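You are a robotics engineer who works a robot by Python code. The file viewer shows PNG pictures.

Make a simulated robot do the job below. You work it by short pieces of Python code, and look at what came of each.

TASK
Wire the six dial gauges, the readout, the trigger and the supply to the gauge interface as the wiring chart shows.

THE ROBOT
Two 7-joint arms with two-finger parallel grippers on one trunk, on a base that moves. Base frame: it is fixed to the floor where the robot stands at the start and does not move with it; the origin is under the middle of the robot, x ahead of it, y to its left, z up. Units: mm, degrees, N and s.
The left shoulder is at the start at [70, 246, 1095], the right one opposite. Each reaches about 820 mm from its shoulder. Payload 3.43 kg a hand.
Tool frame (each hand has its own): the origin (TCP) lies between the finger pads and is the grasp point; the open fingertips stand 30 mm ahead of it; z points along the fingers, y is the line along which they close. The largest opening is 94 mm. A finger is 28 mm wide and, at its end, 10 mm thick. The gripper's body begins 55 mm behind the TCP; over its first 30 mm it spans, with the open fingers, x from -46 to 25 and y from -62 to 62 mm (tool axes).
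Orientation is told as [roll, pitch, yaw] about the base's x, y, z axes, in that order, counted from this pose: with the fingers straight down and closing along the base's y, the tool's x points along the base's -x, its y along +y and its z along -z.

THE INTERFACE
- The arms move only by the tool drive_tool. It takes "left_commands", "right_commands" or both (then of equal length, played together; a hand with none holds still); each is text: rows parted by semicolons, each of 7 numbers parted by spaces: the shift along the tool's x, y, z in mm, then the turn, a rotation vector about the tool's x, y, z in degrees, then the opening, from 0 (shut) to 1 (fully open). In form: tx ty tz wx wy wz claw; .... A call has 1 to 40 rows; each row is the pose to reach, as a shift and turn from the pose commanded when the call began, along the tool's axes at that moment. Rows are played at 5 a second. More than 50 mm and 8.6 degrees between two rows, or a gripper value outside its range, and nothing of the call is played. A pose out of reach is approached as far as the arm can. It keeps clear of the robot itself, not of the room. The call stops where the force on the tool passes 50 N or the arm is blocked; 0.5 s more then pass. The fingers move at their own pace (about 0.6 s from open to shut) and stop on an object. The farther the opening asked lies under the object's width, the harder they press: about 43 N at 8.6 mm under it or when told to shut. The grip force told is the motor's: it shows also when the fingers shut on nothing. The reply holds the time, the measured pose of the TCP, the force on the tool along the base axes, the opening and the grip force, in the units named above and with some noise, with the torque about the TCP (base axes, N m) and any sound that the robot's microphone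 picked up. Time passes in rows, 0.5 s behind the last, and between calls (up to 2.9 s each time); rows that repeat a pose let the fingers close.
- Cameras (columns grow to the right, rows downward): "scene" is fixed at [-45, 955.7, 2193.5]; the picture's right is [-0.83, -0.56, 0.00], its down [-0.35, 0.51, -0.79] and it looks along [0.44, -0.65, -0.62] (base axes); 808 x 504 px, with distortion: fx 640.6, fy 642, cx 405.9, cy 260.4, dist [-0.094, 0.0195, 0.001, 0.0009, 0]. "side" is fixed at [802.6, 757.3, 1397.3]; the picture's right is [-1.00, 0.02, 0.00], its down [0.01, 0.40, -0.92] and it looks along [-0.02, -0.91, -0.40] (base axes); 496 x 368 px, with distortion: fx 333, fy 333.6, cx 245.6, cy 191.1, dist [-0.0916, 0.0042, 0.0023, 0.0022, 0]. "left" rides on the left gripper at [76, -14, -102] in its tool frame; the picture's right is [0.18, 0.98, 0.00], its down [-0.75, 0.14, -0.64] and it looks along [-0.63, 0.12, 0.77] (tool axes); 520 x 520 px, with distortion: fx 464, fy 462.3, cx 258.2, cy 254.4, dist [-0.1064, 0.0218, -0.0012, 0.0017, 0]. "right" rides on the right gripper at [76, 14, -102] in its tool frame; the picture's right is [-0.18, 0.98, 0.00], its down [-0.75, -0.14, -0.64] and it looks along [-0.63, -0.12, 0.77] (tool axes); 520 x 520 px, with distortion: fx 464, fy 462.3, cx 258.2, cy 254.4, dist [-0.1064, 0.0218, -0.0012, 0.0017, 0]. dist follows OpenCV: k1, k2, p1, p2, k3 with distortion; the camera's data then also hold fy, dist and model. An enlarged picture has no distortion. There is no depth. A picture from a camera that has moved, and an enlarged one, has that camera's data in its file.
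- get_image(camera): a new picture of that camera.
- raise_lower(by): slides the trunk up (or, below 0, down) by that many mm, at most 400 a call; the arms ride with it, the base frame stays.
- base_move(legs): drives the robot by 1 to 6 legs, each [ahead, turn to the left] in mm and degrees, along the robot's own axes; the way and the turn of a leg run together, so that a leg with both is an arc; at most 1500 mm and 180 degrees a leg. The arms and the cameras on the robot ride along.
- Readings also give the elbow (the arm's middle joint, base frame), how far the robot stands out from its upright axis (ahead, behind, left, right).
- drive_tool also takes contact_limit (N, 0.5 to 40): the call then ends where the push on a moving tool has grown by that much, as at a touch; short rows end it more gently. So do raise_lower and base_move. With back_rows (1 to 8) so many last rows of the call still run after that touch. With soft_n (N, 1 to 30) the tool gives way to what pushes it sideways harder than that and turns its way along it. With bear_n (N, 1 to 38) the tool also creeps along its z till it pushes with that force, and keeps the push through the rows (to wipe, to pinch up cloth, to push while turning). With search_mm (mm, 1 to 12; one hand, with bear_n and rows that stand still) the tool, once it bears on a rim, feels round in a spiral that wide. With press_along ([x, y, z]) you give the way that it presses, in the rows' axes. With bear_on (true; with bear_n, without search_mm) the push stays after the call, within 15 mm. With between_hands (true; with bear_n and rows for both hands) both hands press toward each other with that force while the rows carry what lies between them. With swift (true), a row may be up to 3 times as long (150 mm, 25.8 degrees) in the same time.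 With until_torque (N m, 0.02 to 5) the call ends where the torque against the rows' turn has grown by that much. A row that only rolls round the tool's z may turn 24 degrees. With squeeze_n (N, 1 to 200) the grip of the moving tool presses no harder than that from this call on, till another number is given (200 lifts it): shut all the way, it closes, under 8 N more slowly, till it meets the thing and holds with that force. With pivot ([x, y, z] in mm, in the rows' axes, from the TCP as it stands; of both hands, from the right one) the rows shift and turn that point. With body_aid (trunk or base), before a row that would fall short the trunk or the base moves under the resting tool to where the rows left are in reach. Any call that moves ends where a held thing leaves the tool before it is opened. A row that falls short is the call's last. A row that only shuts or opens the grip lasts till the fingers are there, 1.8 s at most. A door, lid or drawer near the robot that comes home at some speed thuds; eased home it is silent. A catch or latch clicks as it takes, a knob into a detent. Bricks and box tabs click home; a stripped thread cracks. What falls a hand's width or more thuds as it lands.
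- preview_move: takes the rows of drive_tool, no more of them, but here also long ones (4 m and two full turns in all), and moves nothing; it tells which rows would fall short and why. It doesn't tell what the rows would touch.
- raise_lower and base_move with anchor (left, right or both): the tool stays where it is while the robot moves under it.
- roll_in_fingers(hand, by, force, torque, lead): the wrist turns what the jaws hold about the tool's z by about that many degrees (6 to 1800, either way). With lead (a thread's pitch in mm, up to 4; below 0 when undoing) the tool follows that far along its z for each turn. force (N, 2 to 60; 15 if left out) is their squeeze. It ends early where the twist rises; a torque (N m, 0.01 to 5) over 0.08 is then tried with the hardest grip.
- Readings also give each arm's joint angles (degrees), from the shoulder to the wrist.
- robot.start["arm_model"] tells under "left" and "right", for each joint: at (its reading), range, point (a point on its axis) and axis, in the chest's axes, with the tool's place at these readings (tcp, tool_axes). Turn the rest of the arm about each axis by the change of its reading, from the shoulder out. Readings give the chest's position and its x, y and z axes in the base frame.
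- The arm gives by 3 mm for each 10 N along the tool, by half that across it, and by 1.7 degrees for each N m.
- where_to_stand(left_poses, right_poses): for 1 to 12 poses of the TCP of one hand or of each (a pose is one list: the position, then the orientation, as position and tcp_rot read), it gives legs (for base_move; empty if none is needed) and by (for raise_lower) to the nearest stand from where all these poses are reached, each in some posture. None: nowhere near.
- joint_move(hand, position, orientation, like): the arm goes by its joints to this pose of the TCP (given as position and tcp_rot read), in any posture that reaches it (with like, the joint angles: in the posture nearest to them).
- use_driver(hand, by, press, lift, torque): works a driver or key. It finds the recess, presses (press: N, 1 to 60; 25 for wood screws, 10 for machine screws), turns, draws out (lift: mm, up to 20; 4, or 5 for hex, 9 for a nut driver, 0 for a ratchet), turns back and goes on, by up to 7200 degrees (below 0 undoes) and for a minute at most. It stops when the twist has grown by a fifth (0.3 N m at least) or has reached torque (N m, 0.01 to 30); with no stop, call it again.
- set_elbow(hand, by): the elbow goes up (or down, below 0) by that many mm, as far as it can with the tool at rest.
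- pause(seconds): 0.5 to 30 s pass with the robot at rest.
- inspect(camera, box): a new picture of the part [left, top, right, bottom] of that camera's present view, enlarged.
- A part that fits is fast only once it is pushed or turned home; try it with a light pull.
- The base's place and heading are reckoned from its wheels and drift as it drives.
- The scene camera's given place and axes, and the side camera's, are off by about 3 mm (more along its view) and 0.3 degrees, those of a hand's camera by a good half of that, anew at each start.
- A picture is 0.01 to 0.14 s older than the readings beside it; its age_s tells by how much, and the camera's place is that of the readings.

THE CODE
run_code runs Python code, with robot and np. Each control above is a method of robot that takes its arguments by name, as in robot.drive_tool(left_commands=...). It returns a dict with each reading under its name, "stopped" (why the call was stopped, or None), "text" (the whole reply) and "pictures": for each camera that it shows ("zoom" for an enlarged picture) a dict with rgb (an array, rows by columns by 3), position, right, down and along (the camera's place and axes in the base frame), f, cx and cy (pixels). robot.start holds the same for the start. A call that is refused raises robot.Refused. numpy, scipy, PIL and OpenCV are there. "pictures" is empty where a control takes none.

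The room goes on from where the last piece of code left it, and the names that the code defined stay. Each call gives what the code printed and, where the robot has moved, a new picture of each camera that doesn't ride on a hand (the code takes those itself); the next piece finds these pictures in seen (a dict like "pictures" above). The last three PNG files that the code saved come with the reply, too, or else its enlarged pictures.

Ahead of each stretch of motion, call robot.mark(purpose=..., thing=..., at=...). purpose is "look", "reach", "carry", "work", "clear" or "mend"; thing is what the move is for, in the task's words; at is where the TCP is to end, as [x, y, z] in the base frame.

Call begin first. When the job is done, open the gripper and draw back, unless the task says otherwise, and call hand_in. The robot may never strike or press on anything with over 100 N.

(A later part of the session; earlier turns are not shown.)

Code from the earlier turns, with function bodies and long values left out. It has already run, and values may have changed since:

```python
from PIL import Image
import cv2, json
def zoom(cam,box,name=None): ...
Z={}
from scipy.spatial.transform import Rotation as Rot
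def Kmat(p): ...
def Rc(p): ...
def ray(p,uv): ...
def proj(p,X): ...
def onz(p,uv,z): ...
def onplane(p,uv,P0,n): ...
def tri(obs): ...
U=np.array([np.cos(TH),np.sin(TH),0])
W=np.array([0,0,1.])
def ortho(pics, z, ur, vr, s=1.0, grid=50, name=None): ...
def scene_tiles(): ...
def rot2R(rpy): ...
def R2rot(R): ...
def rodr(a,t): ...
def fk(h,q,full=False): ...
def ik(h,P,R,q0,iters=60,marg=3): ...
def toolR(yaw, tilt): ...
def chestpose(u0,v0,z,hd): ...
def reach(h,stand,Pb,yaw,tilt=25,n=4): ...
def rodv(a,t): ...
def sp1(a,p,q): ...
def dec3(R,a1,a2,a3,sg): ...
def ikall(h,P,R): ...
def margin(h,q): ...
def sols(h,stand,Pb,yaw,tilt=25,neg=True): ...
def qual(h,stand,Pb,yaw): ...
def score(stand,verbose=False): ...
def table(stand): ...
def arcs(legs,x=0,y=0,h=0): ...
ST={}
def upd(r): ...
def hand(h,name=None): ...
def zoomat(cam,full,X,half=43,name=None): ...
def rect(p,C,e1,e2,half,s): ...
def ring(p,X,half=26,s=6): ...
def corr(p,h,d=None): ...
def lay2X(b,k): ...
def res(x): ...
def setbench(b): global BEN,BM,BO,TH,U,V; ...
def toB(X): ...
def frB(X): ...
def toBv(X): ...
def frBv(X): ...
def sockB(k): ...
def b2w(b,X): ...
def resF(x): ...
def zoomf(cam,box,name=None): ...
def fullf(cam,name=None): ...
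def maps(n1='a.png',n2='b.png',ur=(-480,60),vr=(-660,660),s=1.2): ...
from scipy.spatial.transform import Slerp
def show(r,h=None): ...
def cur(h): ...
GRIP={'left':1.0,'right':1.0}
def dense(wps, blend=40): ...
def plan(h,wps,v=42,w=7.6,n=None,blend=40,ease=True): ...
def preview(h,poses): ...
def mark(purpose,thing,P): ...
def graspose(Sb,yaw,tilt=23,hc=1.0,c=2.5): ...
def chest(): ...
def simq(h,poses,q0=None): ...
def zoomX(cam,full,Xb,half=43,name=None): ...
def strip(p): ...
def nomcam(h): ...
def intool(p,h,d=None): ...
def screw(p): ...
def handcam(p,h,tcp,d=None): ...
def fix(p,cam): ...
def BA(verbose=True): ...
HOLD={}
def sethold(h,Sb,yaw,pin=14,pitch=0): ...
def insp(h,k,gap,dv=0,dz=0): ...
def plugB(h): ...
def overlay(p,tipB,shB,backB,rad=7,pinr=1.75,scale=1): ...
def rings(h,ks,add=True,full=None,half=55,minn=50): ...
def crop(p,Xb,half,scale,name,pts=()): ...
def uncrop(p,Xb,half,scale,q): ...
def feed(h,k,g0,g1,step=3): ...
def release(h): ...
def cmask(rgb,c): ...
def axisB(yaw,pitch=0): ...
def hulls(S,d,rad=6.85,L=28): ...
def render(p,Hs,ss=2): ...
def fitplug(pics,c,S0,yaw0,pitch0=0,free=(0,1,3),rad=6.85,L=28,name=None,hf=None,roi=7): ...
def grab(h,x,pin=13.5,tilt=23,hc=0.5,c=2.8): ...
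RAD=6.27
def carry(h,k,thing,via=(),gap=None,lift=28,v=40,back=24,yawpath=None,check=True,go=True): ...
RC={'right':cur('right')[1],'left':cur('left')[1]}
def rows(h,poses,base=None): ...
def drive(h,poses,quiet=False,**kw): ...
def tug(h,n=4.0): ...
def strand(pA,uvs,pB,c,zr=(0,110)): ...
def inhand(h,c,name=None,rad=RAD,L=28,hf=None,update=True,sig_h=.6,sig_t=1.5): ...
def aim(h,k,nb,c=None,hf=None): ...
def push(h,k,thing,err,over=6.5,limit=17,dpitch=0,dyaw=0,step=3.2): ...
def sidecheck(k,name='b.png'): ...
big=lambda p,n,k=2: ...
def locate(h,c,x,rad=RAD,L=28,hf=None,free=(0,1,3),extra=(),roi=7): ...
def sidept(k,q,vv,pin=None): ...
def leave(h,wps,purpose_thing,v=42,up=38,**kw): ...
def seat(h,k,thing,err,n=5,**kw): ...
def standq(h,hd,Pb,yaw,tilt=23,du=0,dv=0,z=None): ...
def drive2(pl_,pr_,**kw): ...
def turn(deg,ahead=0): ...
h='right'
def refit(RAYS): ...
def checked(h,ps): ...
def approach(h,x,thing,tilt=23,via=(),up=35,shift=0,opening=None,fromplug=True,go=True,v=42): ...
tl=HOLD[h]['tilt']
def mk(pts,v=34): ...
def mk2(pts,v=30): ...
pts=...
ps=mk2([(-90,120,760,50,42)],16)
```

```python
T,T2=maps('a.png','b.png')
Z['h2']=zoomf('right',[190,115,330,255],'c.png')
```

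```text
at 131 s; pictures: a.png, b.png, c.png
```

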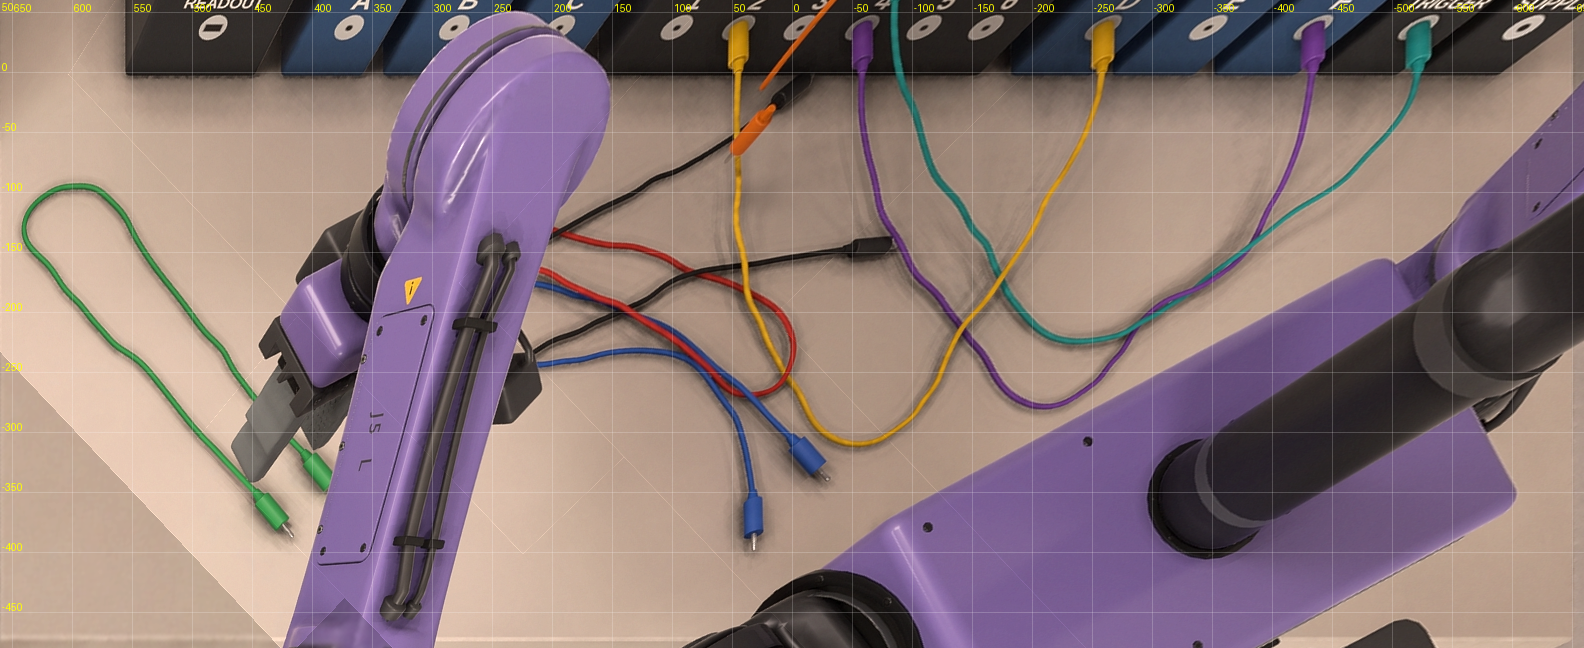

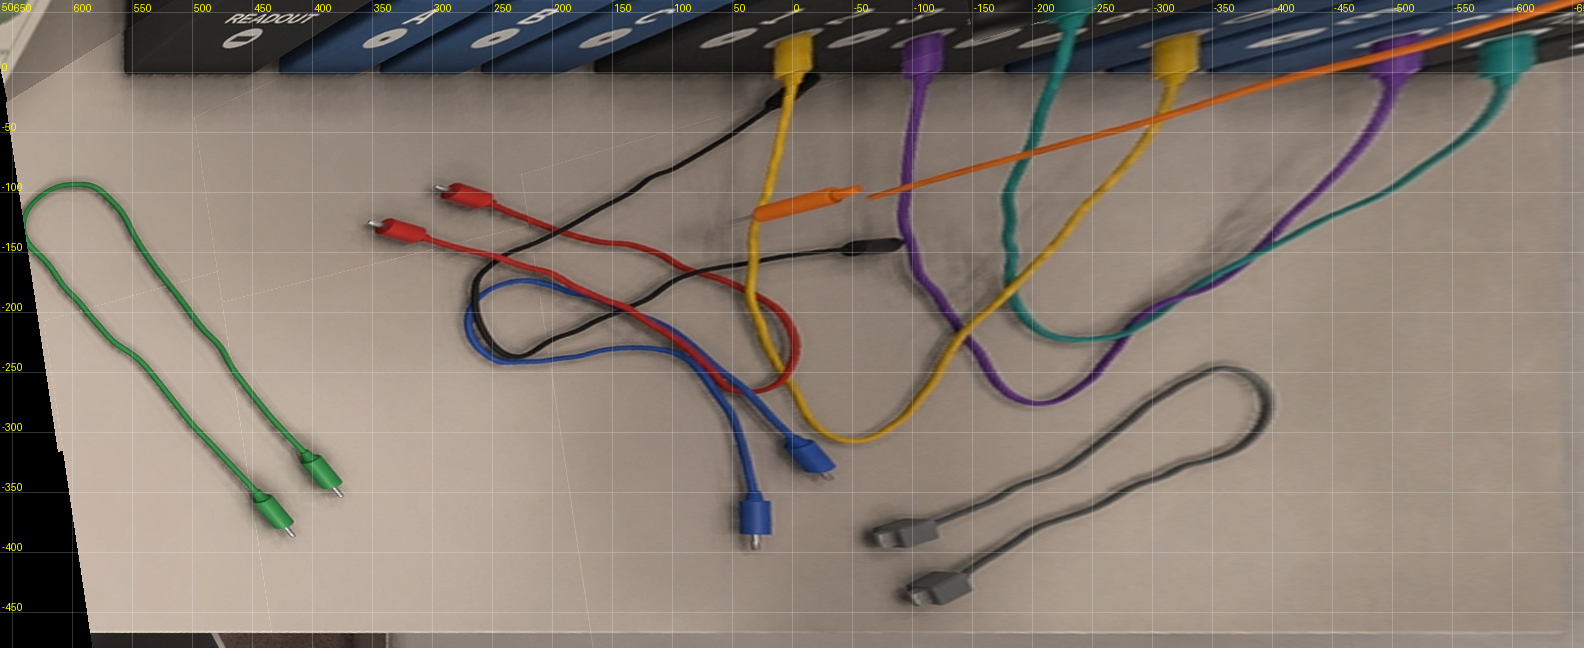

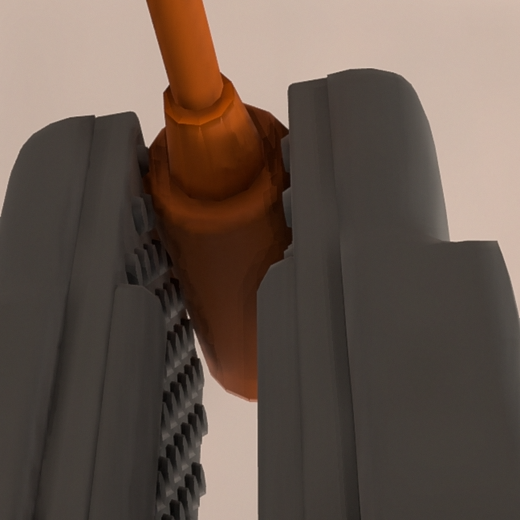

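```python
def blobs(p,c,minA=60):
    m=(cmask(p['rgb'],c)>.5).astype(np.uint8);m=cv2.morphologyEx(m,cv2.MORPH_OPEN,np.ones((7,7),np.uint8))
    n,l,st,ce=cv2.connectedComponentsWithStats(m);return [ce[i] for i in np.argsort(-st[:,4]) if i>0 and st[i,4]>minA]
ims=[]
for i in range(3):
    a=zoomf('side',[170,165,270,239]);b=zoomf('scene',[320,250,430,319])
    print(toB(tri([(a,blobs(a,'orange')[0]),(b,blobs(b,'orange')[0])])[0]),a['age_s'],b['age_s']);ims.append(a['rgb'])
    if i<2: r=upd(robot.pause(seconds=0.5))
Image.fromarray(np.hstack(ims)).save('a.png')
for ya in (70,100):
  for uu in (-300,-340):
    pts=[(uu,215,760,ya,40),(uu+10,195,700,ya,36),(uu+70,60,600,ya-20,25),(-170,-130,400,25,12),(-130,-290,180,0,3),(-80,-305,72,0,0)]
    ps=mk2(pts,42);print(ya,uu,len(ps),preview(h,ps)[:200])
```

```text
[-89.5  89.6 100.8] 0.065 0.067
[-52.1  76.4  60. ] 0.082 0.094
[-89.4  99.5 104.7] 0.106 0.098
70 -300 29 right hand would fall short: row 2, 3, 4, 5, 6, 7, 8, 9, 10, 11, 12, 13, 14, 15, 16, 17, 18, 19, 20, 21, 22, 23, 24, 25, 26, 27, 28, 29 (row 2: the arm would meet the robot's body; short by 20.0 mm an
70 -340 30 right hand would fall short: row 2, 3, 4, 5, 6, 7, 8, 9, 10, 11, 12, 13, 14, 15, 16, 17, 18, 19, 20, 21, 22, 23, 24, 25, 26, 27, 28, 29, 30 (row 2: the arm would meet the robot's body; short by 23.0 m
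100 -300 31 right hand would fall short: row 3, 4, 5, 6, 7, 8, 9, 10, 11, 12, 13, 14, 15, 16, 17, 18, 19, 20, 21, 22, 23, 24, 25, 26, 27, 28, 29, 30, 31 (row 3: the arm would meet the robot's body; short by 10.0 
100 -340 31 right hand would fall short: row 3, 4, 5, 6, 7, 8, 9, 10, 11, 12, 13, 14, 15, 16, 17, 18, 19, 20, 21, 22, 23, 24, 25, 26, 27, 28, 29, 30, 31 (row 3: the arm would meet the robot's body; short by 41.0
at 136 s; pictures: scene, side, a.png
```

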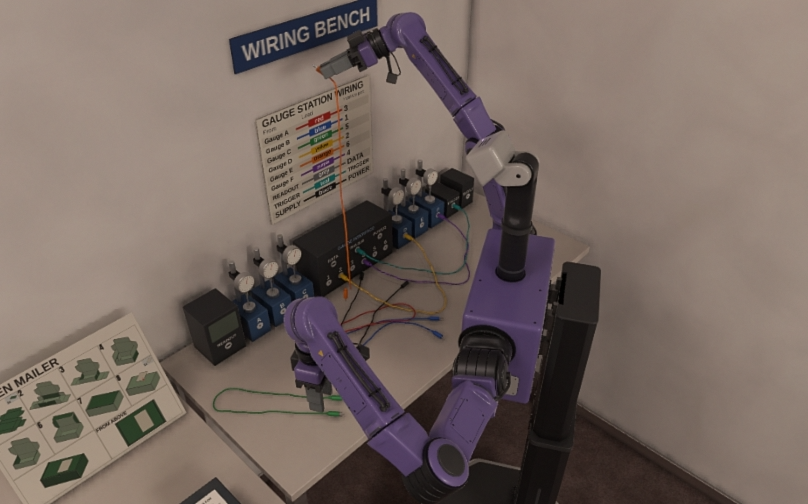

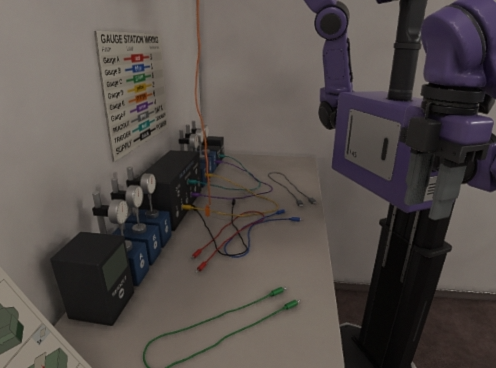

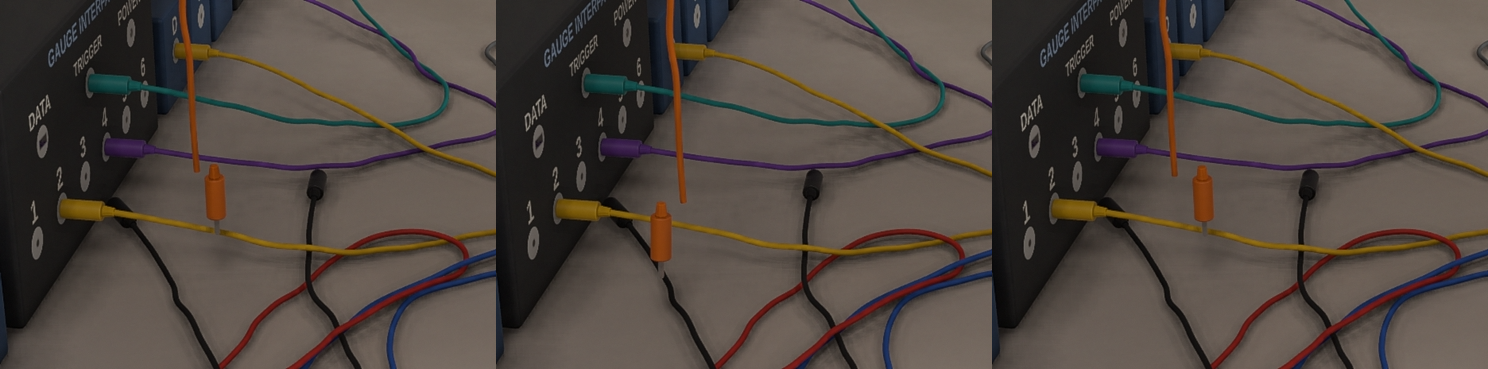

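```python
def timed(h,wps,weights,blend=80):
    P0,R0=cur(h);ps,Rs,gs=dense([(P0,R0,GRIP[h])]+wps,blend)
    S=np.r_[0,np.cumsum(np.linalg.norm(np.diff(ps,axis=0),axis=1)+1e-6)];sq=np.cumsum(weights)/np.sum(weights)*S[-1];sq[-1]=S[-1]
    pp=np.c_[[np.interp(sq,S,ps[:,k]) for k in range(3)]].T;rr=Slerp(S,Rs)(sq).as_matrix()
    return [(pp[i],rr[i],0) for i in range(len(sq))]
wt=np.r_[(np.arange(8)+.5)/8,np.ones(8),(np.arange(8)[::-1]+.5)/8]
best=None
for zz in (820,800,780):
  for ya in (40,20):
    for tt in (42,30):
        pts=[(-75,20,zz,48,44),(-80,-150,zz,ya+5,tt),(-120,-330,zz-20,ya*.5,tt),(-225,-505,745,0,30)]
        wps=[(frB(p[:3]),toolR(p[3],tl+p[4]),0) for p in pts]
        ps=timed(h,wps,wt);t=preview(h,ps);print(zz,ya,tt,t[:170])
```

```text
820 40 42 right hand would fall short: row 7, 8, 9, 10, 11, 12, 13, 14, 15, 16, 17, 18, 19, 20, 21, 22, 23, 24 (row 7: the arm is stretched; short by 9.0 mm and 0.0 degrees; the la
820 40 30 right hand would fall short: row 7, 8, 9, 10, 11, 12, 13, 14, 15, 16, 17, 18, 19, 20, 21, 22, 23, 24 (row 7: the arm is stretched; short by 10.0 mm and 0.0 degrees; the l
820 20 42 right hand would fall short: row 8, 16, 17, 18, 19, 20, 21, 22, 23, 24 (row 8: the arm is stretched; short by 28.0 mm and 4.0 degrees; the last pose is in reach with the 
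820 20 30 right hand would fall short: row 7, 8, 9, 10, 11, 12, 13, 14, 15, 16, 17, 18, 19, 20, 21, 22, 23, 24 (row 7: the arm is stretched; short by 10.0 mm and 0.0 degrees; the l
800 40 42 right hand would fall short: row 10, 11, 12, 16, 17, 18, 19, 20, 21, 22, 23, 24 (row 10: the arm is stretched; short by 6.0 mm and 0.0 degrees; the last pose is in reach 
800 40 30 right hand would fall short: row 8, 9, 10, 11, 12, 13, 14, 15, 16, 17, 18, 19, 20, 21, 22, 23, 24 (row 8: the arm is stretched; short by 8.0 mm and 1.0 degrees; the last 
800 20 42 right hand would fall short: row 18, 19, 20, 21, 22, 23, 24 (row 18: joint 1, 5 at its end (1 is at the shoulder); short by 35.0 mm and 3.0 degrees; the last pose is in r
800 20 30 right hand would fall short: row 9, 10, 11, 12, 13, 14, 15, 16, 17, 18, 19, 20, 21, 22, 23, 24 (row 9: the arm is stretched; short by 21.0 mm and 3.0 degrees; the last po
780 40 42 right hand would fall short: row 17, 18, 19, 20, 21, 22, 23, 24 (row 17: joint 1, 5 at its end (1 is at the shoulder); short by 4.0 mm and 0.0 degrees; the last pose is i
780 40 30 right hand would fall short: row 10, 11, 12, 13, 14, 15, 16, 17, 18, 19, 20, 21, 22, 23, 24 (row 10: the arm is stretched; short by 42.0 mm and 3.0 degrees; the last pose
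780 20 42 right hand would fall short: row 19, 20, 21, 22, 23, 24 (row 19: joint 1, 3, 5 at its end (1 is at the shoulder); short by 28.0 mm and 3.0 degrees; the last pose is in re
780 20 30 right hand would fall short: row 16, 17, 18, 19, 20, 21, 22, 23, 24 (row 16: joint 5 at its end (1 is at the shoulder); short by 32.0 mm and 2.0 degrees; the last pose is
at 140 s; pictures: scene, side
```

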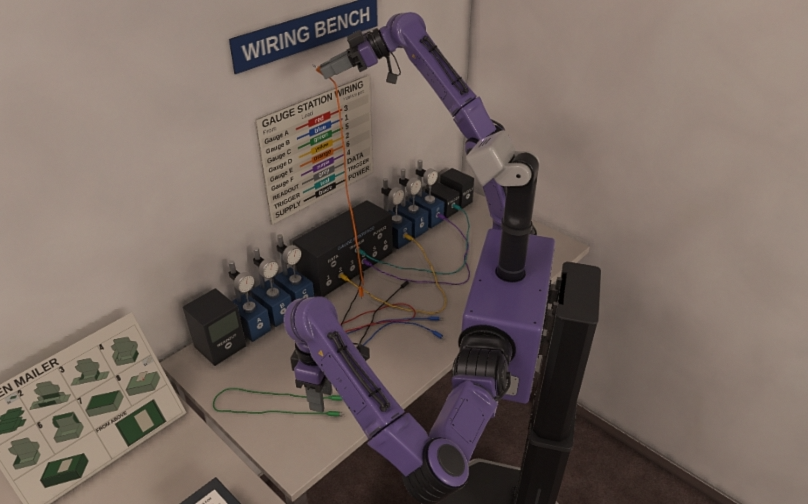

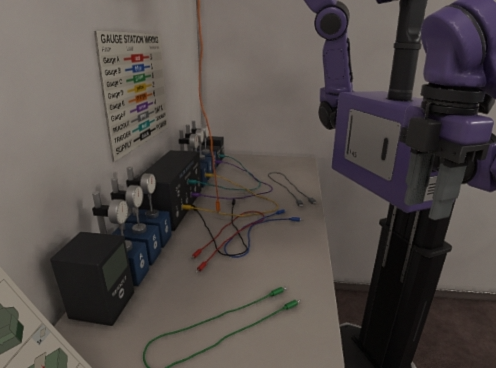

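```python
for zz in (800,):
  for ye in (-30,-55):
    for tt in (45,60):
      for ue,ve in ((-220,-500),(-170,-520)):
        pts=[(-75,20,zz-10,42,44),(-70,-150,zz,15,tt),(-100,-330,zz-15,ye*.5,tt),(ue,ve,735,ye,tt-8)]
        wps=[(frB(p[:3]),toolR(p[3],tl+p[4]),0) for p in pts]
        ps=timed(h,wps,wt);t=preview(h,ps);print(zz,ye,tt,ue,t[:170])
```

```text
800 -30 45 -220 every row is in reach
800 -30 45 -170 every row is in reach
800 -30 60 -220 every row is in reach
800 -30 60 -170 every row is in reach
800 -55 45 -220 every row is in reach
800 -55 45 -170 every row is in reach
800 -55 60 -220 every row is in reach
800 -55 60 -170 every row is in reach
at 143 s; pictures: scene, side
```

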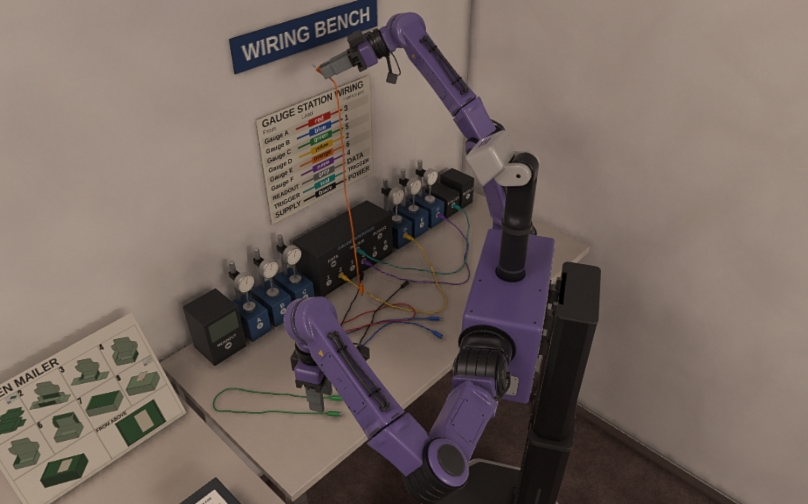

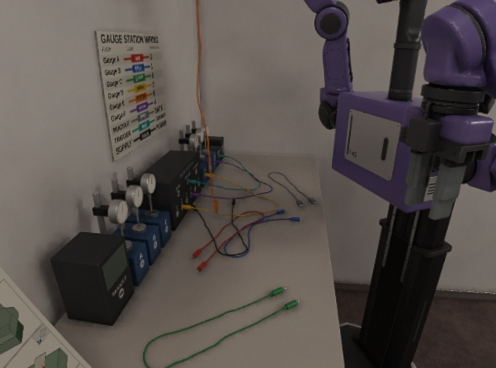

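```python
pts=[(-85,20,800,40,48),(-85,-150,810,12,52),(-115,-330,795,-20,52),(-205,-515,750,-40,44)]
wps=[(frB(p[:3]),toolR(p[3],tl+p[4]),0) for p in pts]
ps=timed(h,wps,wt)
for i,t in enumerate(np.cumsum([.6,1,1,1,1,1,.6])/6.2): ps.append((frB([-205-25*t*t,-515+30*t*t,750-125*t]),toolR(-40,tl+44-10*t),0))
checked(h,ps)
mark('carry','orange lead, plug for port 6',insp(h,'6',0)[0])
r=drive(h,ps)
big(zoomf('side',[190,110,340,221]),'a.png')
Z['x']=zoomf('scene',[400,160,600,285],'b.png')
```

```text
31 every row is in reach
sim: unreachable [] maxstep 6 minmargin 1 qend [ 147.    1. -127.   87.   98.  -87.  -25.] elbow [-351.  -78.  586.]
t=152.6 stop=None
 right: B[-227.5 -486.5  625.3] rpyB[  0.1 -56.9 -40. ] F_B[-0.4  0.2 -0.3] w=11.1 g=43.1 q=[ 156   -4 -117   87   82  -77  -25] el[-392  -75  604]
  >> right joints allow a turn about the tool's z of: [190.0, -150.0]
at 153 s; pictures: scene, side, a.png, b.png
```

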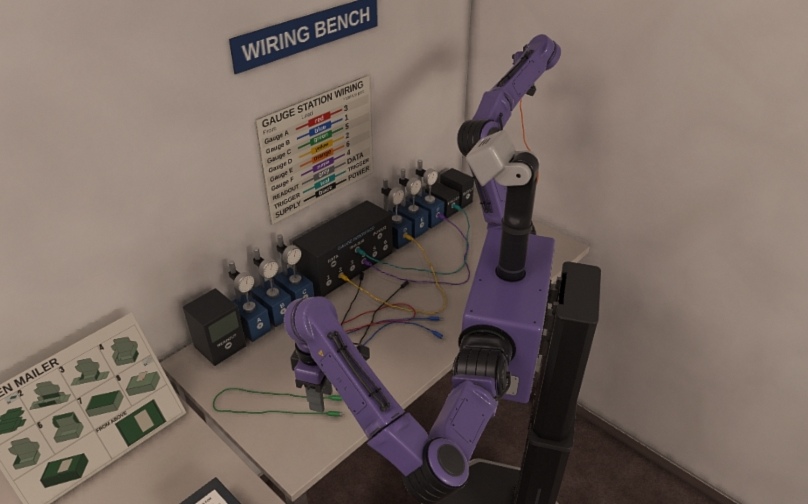

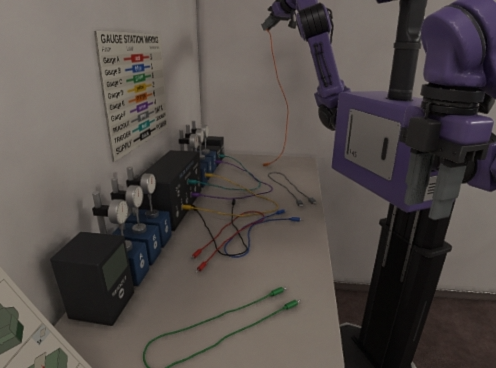

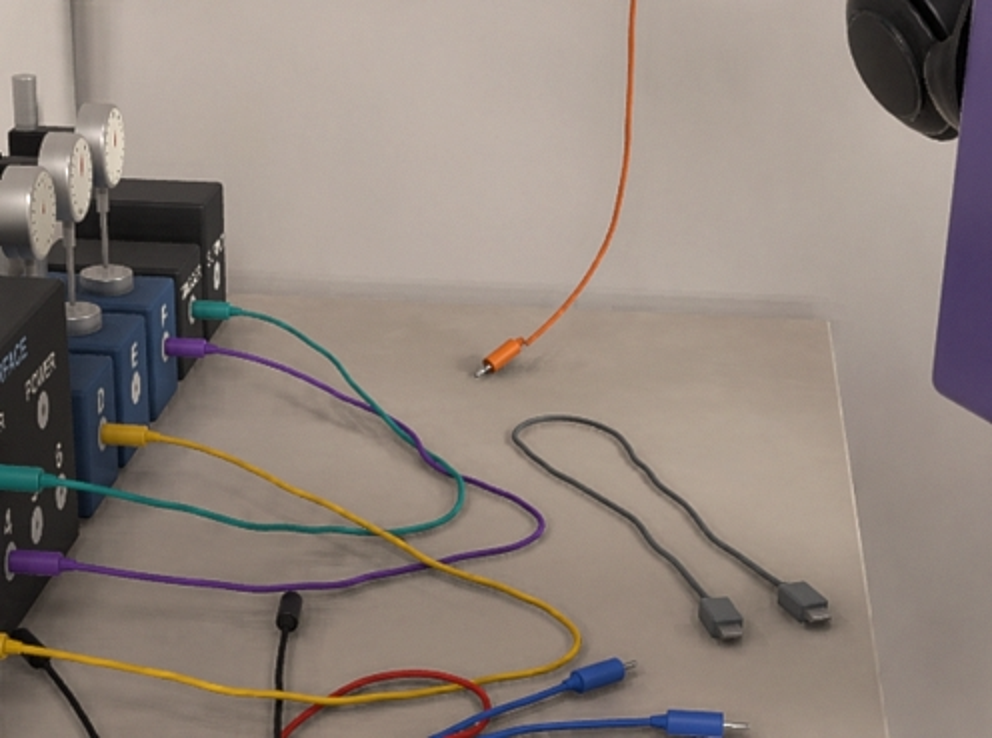

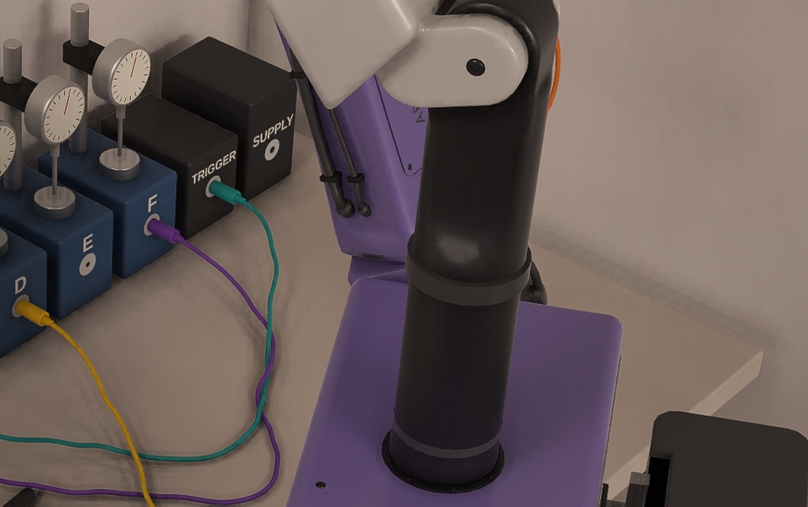

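```python
PI,RI=insp(h,'6',23.5)
cands=[[(-225,-420,470,-30,20),(-190,-300,310,-15,8),(-115,-165,180,-5,0),(-78,-125,100,0,0)],
       [(-200,-420,470,-30,20),(-150,-300,310,-15,8),(-100,-165,180,-5,0),(-75,-125,100,0,0)]]
for pts in cands:
    ps=plan(h,[(frB(p[:3]),toolR(p[3],tl+p[4]),0,70) for p in pts]+[(PI,RI,0)],v=36);t=preview(h,ps);print(len(ps),t[:200])
    if 'every row' in t: break
checked(h,ps)
r=drive(h,ps);print(toB(PI))
err=aim(h,'6',['5','D','POWER'],'orange')
big(zoomf('side',[190,110,340,221]),'c.png')
```

```text
22 right hand would fall short: row 15, 16, 17, 18, 19, 20, 21, 22 (row 15: the arm would meet the robot's body; short by 35.0 mm and 2.0 degrees; another posture of the arm reaches the last pose; with b
22 every row is in reach
22 every row is in reach
sim: unreachable [] maxstep 10 minmargin 4 qend [135.  -1. -32. 118. 102. -22. -77.] elbow [-289.  -25.  522.]
t=160.3 stop=None
 right: B[ -51.4 -124.6   71.9] rpyB[  0.2 -22.9   0.1] F_B[-0.2  0.2 -0.3] w=11.1 g=43.1 q=[134  -4 -33 119 103 -25 -76] el[-288  -14  516]
  >> right joints allow a turn about the tool's z of: [330.0, -110.0]
[ -50.3 -125.    71.5]
 ring 5 [-0.0, 0.7, -1.09] R 10.70 n 90 sd 0.03 ok
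 ring D [-0.0, -0.83, -1.1] R 10.70 n 70 sd 0.02 ok
 ring POWER [0.0, -7.89, -10.86] R 10.71 n 45 sd 1.09 BAD
inhand: fwd -0.1 up 0.2 pitch-up 0.1 y 0.11 cost 41
tip - hole by hand camera [-11.2   0.7   1.4]
px per mm 10.9
at 160 s; pictures: scene, side, a.png, b.png, c.png
```

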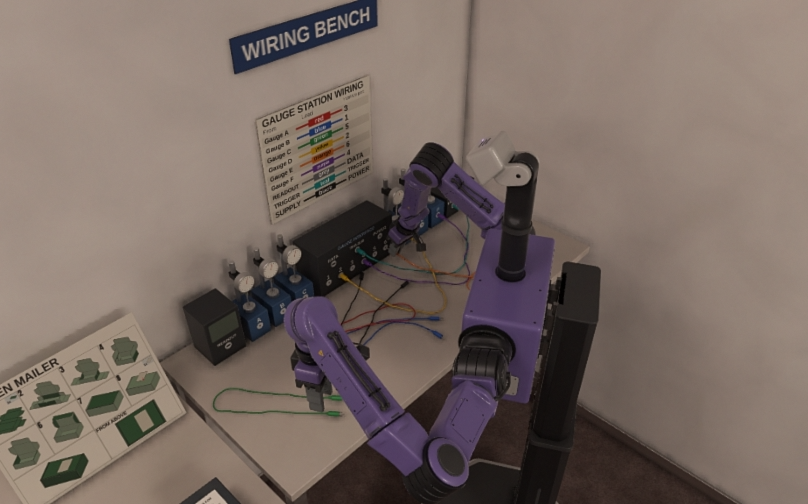

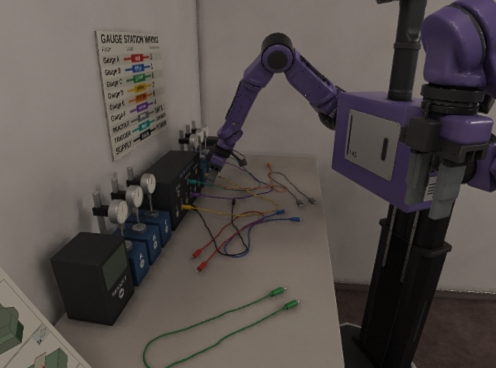

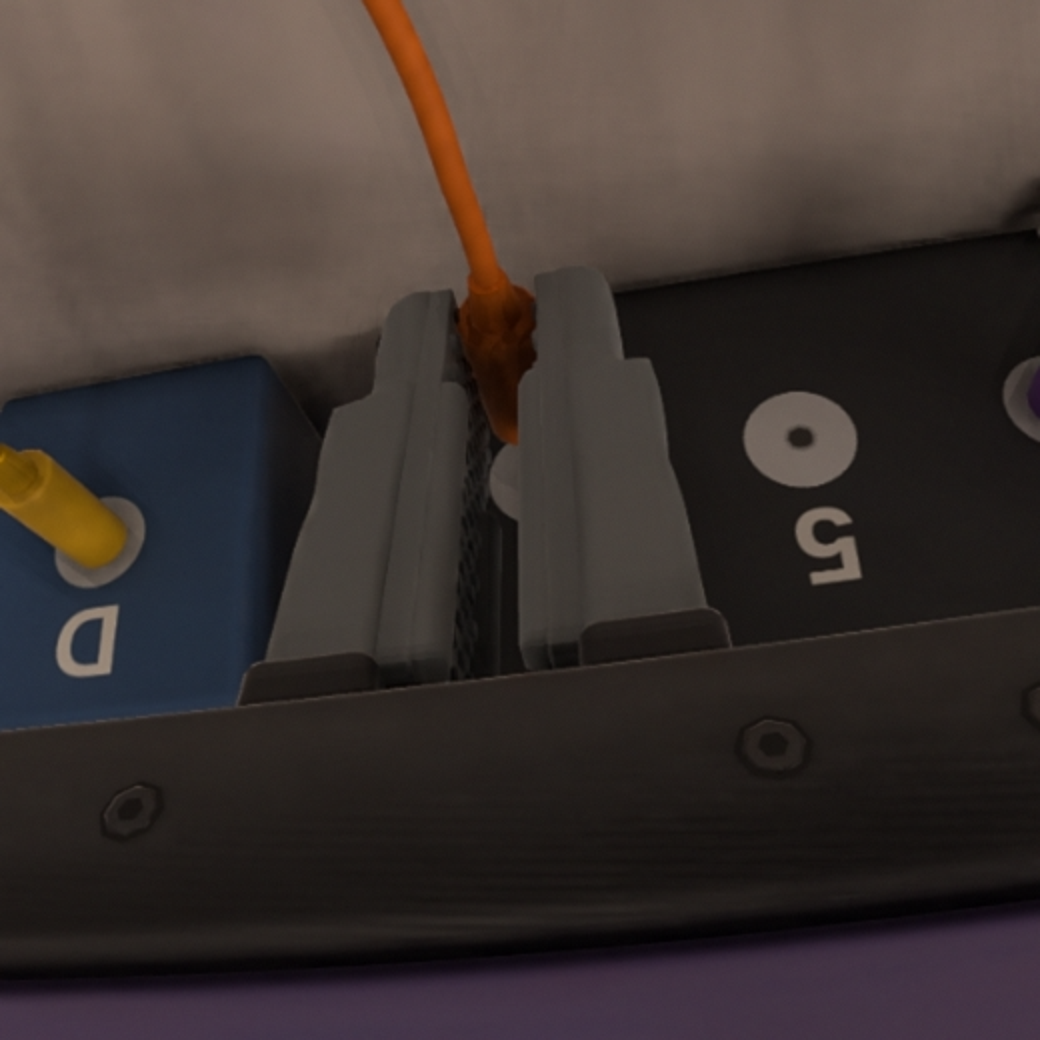

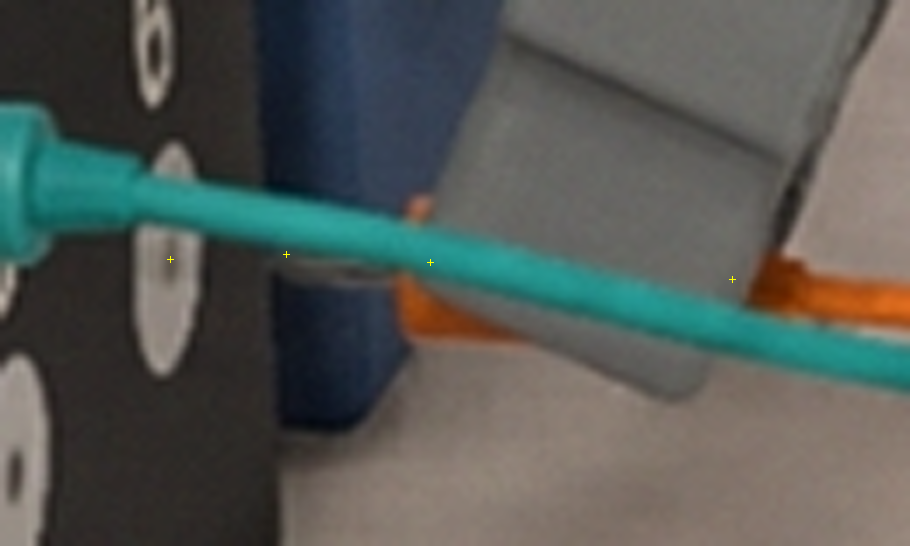

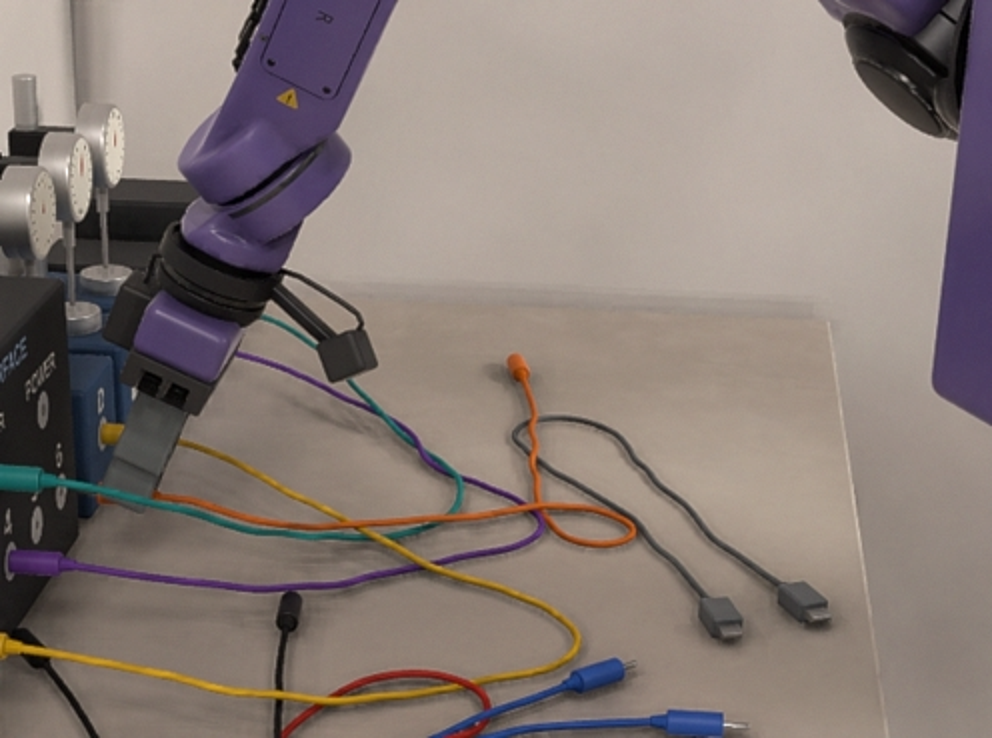

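```python
r=seat(h,'6','orange lead into port 6',[-9.7,0.45,0.7])
Zd=zoomX('side',fullf('side'),[-235,-480,7],41)
b=blobs(Zd,'orange',30);X=toB(onz(Zd,b[0],BO[2]+6.3));print(X)
o2=fitplug([Zd],'orange',X+axisB(-70)*16,-70,rad=RAD,name='a.png')
```

```text
t=162.8 stop=None
 right: B[ -28.2 -124.3   71.3] rpyB[  0.2 -22.6   0.1] F_B[-13.1  -0.3   1.2] w=11.1 g=43.2 q=[131  -2 -34 112  94 -26 -65] el[-275  -14  507]
  >> right joints allow a turn about the tool's z of: [230.0, -110.0]
  >> heard: snap
moved [23.2  0.3 -0.6] wanted [23.2 -0.4 -0.7] plug [  -1.6 -124.1   44.6]
t=163.6 stop=None
 right: B[ -28.5 -124.2   70.8] rpyB[  0.2 -23.3   0.1] F_B[-0.5 -0.2  2.3] w=11.1 g=43.2 q=[132  -2 -34 113  97 -25 -69] el[-284  -18  508]
  >> right joints allow a turn about the tool's z of: [240.0, -110.0]
pull moved [-0.3  0.  -0.5]
[-238.2 -491.4    6.3]
fit orange shoulder [-234.91, -505.36, 6.3] yaw -76.7 pitch 0.0 cost 7.2
at 164 s; pictures: scene, side, b.png, a.png
```

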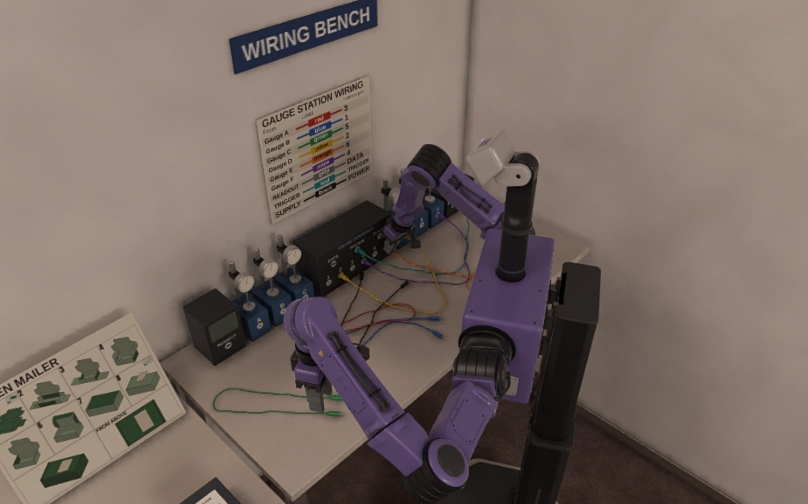

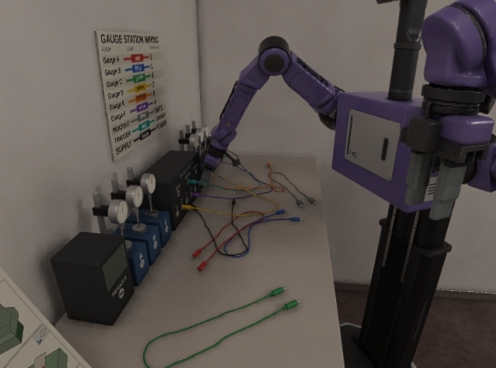

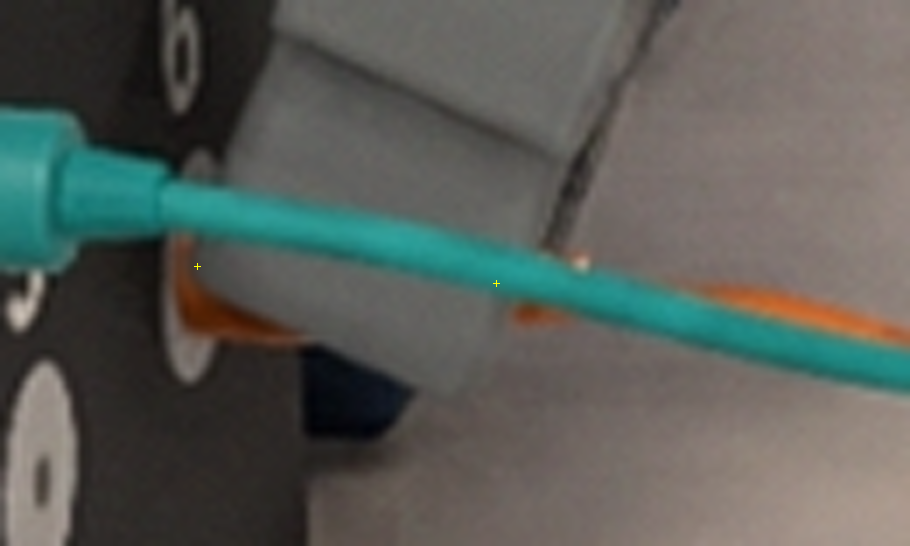

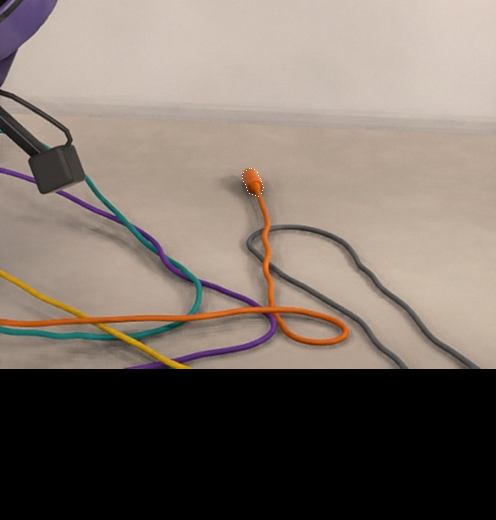

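```python
def tug(h,n=4.0):
    P,R=cur(h);F=toBv(ST[h+'_contact_force']);d=max(0,-F[0])*.55+n*.45;R=RC[h]
    r=drive(h,[(P-U*d*.7,R,0),(P-U*d,R,0),(P-U*d,R,0)]);print('pull moved',toBv(cur(h)[0]-P));return r
P,R=cur(h);r=drive(h,[(P-U*2.5,RC[h],0)]*2);print(toBv(cur(h)[0]-P))
assert toBv(r['right_contact_force'])[0]>2 and abs(toBv(cur(h)[0]-P)[0])<1
r=approach(h,o2,'orange lead, plug for gauge E',via=[(-140,-250,140,-25)])
x=locate(h,'orange',o2,roi=10)
sidecheck('6','c.png')
```

```text
t=164.2 stop=None
 right: B[ -28.6 -124.8   71.6] rpyB[  0.2 -23.5   0. ] F_B[5.  1.1 0.5] w=11.1 g=42.6 q=[132  -2 -33 114  98 -24 -70] el[-281  -17  510]
  >> right joints allow a turn about the tool's z of: [240.0, -110.0]
[-0.1 -0.6  0.8]
16 every row is in reach
sim: unreachable [] maxstep 8 minmargin 10 qend [136.  29. -71. 118.  92. -21. -38.] elbow [-255. -185.  497.]
t=168.1 stop=None
 right: B[-242.1 -479.1   70.4] rpyB[ -0.2 -23.  -76.8] F_B[-0.3  0.8  0.3] w=28.2 g=0.0 q=[137  30 -71 117  91 -21 -37] el[-262 -189  498]
  >> right joints allow a turn about the tool's z of: [210.0, -190.0]
target [-241.2 -479.    69.1]
fit orange shoulder [-236.91, -502.97, 6.3] yaw -75.8 pitch 0.0 cost 5.5
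at 168 s; pictures: scene, side, a.png, b.png, c.png
```

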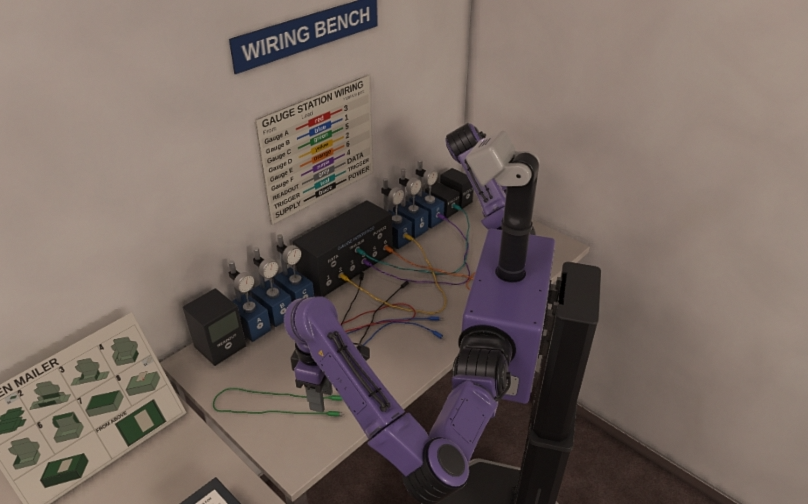

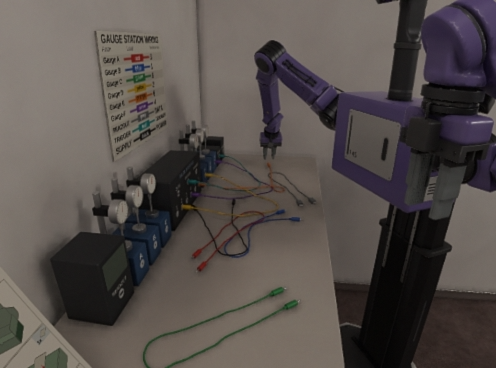

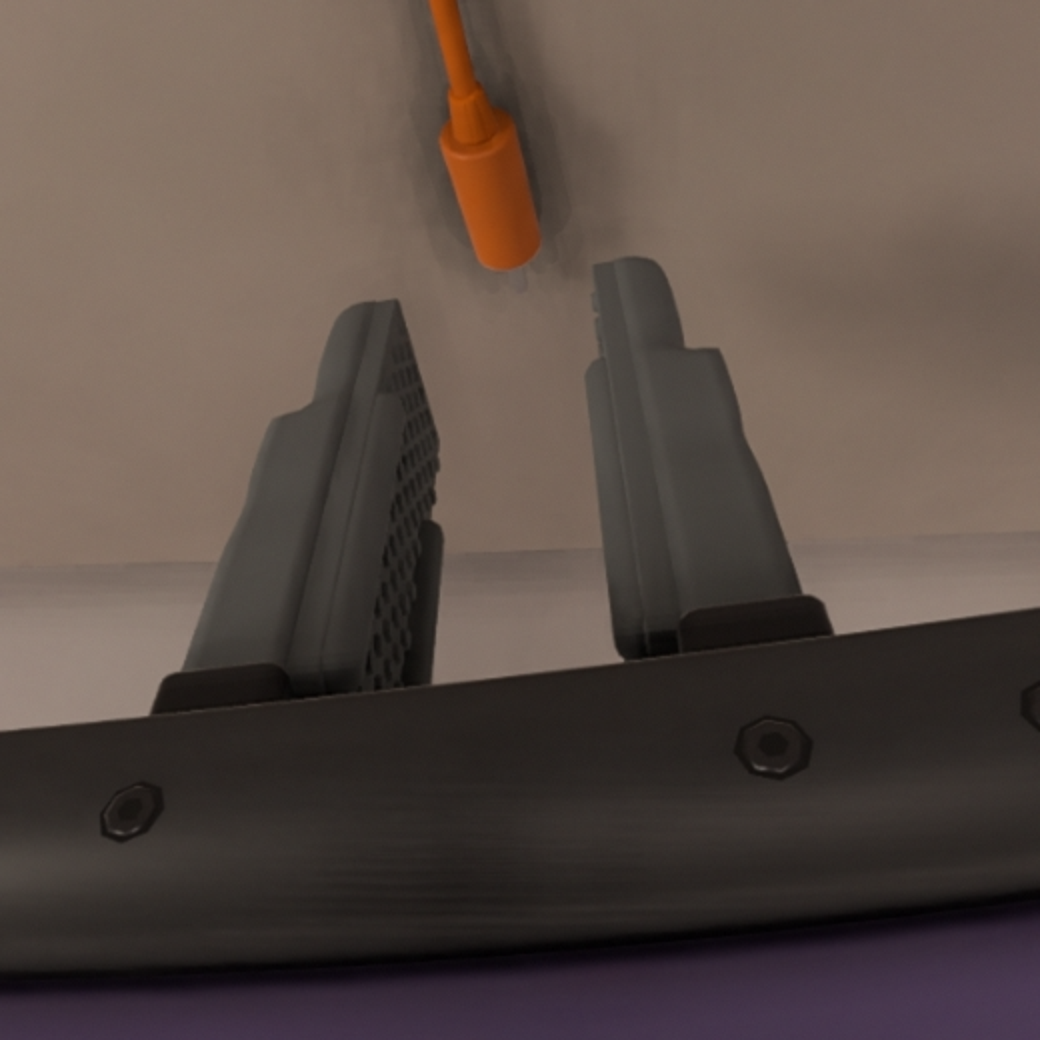

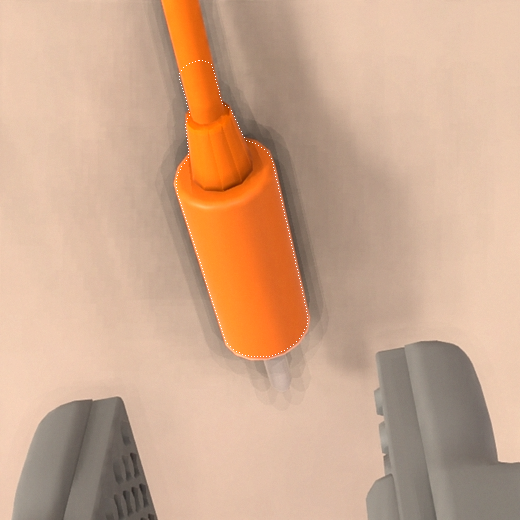

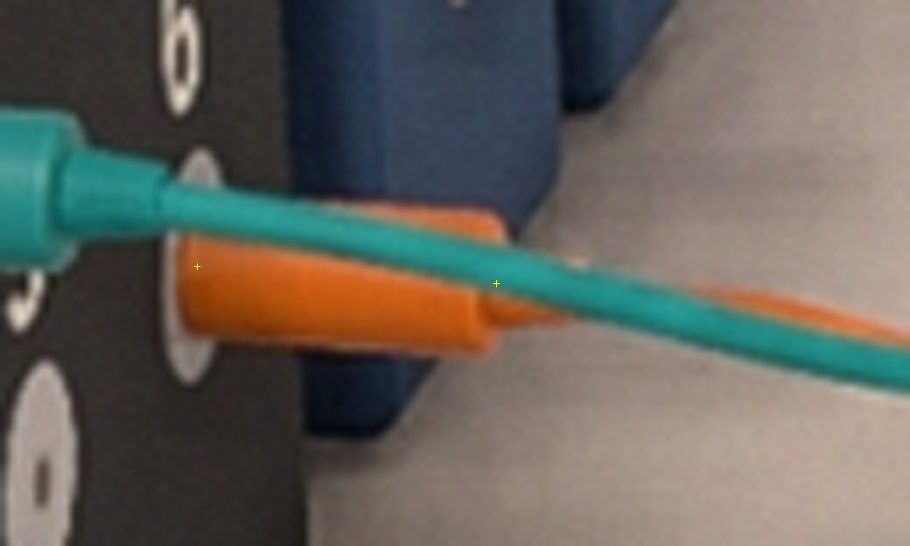

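```python
def grab(h,x,pin=13.5,tilt=23,hc=0.4,c=2.8,pre=None):
    G,GR=graspose(x[:3],x[3],tilt,hc,c)
    ps=plan(h,(pre or [])+[(G,GR,GRIP[h])],v=18)
    r=drive(h,ps,quiet=True);P,R=cur(h);e=G-P;Fz=r[h+'_contact_force'][2];print('down: err',toBv(e),'Fz',Fz)
    if Fz>2: e[2]=Fz*.3
    if np.linalg.norm(e)>.9: ps=[(P+e,RC[h],GRIP[h]*.85),(P+e,RC[h],0.)]
    else: ps=[(P,RC[h],0.)]
    r=drive(h,ps);print('target',toB(G));sethold(h,x[:3],x[3],pin,x[4]);return r
def carry(h,k,thing,via=(),gap=None,lift=28,v=40,back=24,go=True,roll=0,PI=None):
    P,R=cur(h);gap=gap or HOLD[h]['pin']+10;PI,RI=insp(h,k,gap)
    tl=HOLD[h]['tilt'];y0=np.degrees(np.arctan2(*toBv(-R[:,0])[[1,0]]))
    wps=[(P+W*lift,Slerp([0,1],Rot.from_matrix([RC[h],toolR(via[0][3],tl)]))(.06).as_matrix(),0,14)]
    wps+=[(frB(p[:3]),toolR(p[3],tl+(p[4] if len(p)>4 else 0)),0,60) for p in via]
    if back: wps.append((PI-U*back+W*(4 if back>10 else 0),Slerp([0,1],Rot.from_matrix([wps[-1][1],RI]))(.8).as_matrix(),0,18))
    ps=plan(h,wps+[(PI,RI,0)],v=v);checked(h,ps)
    if not go: return ps
    mark('carry',thing,insp(h,k,0)[0]);r=drive(h,ps);print('target',toB(PI),'plug',plugB(h));return r
r=grab(h,x)
inhand(h,'orange','c.png',update=False)
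r=carry(h,'E','orange lead, plug for gauge E',via=[(-170,-385,112,-35),(-105,-315,92,-10)],back=18)
err=aim(h,'E',['D','F'],'orange')
```

```text
down: err [-1.1  0.4  0.2] Fz 1.4
t=170.0 stop=None
 right: B[-245.  -475.5   32.5] rpyB[  0.1 -23.1 -76. ] F_B[0.7 0.7 3.2] w=11.0 g=42.2 q=[134  35 -67 116 108 -18 -56] el[-252 -207  481]
  >> right joints allow a turn about the tool's z of: [300.0, -180.0]
target [-243.6 -476.4   33.5]
in hand: shoulder [-16.    1.1  35.4] axis tilt 23.1 yaw off 0.1
inhand: fwd -0.4 up 0.1 pitch-up 0.1 y 0.15 cost 21
13 every row is in reach
sim: unreachable [] maxstep 6 minmargin 19 qend [132.  18. -52. 109.  98. -39. -85.] elbow [-248. -119.  498.]
t=173.2 stop=None
 right: B[ -51.2 -305.8   72.4] rpyB[ -0.  -23.3   0.2] F_B[ 0.3 -0.6  0.2] w=10.9 g=42.5 q=[133  19 -52 108  97 -38 -86] el[-252 -125  503]
  >> right joints allow a turn about the tool's z of: [250.0, -130.0]
target [ -52.1 -305.    71.2] plug (array([  -9. , -305.7,   46.3]), array([ -22.5, -305.7,   46.3]), array([ -50.5, -305.8,   46.2]))
 ring D [-0.0, 1.01, -0.2] R 10.49 n 63 sd 0.18 BAD
 ring F [0.0, -0.61, -0.31] R 10.69 n 69 sd 0.02 ok
inhand: fwd -0.3 up 0.0 pitch-up 0.1 y 0.27 cost 23
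tip - hole by hand camera [-9.  -0.1  1.7]
px per mm 11.1
at 173 s; pictures: scene, side, c.png, a.png, b.png
```

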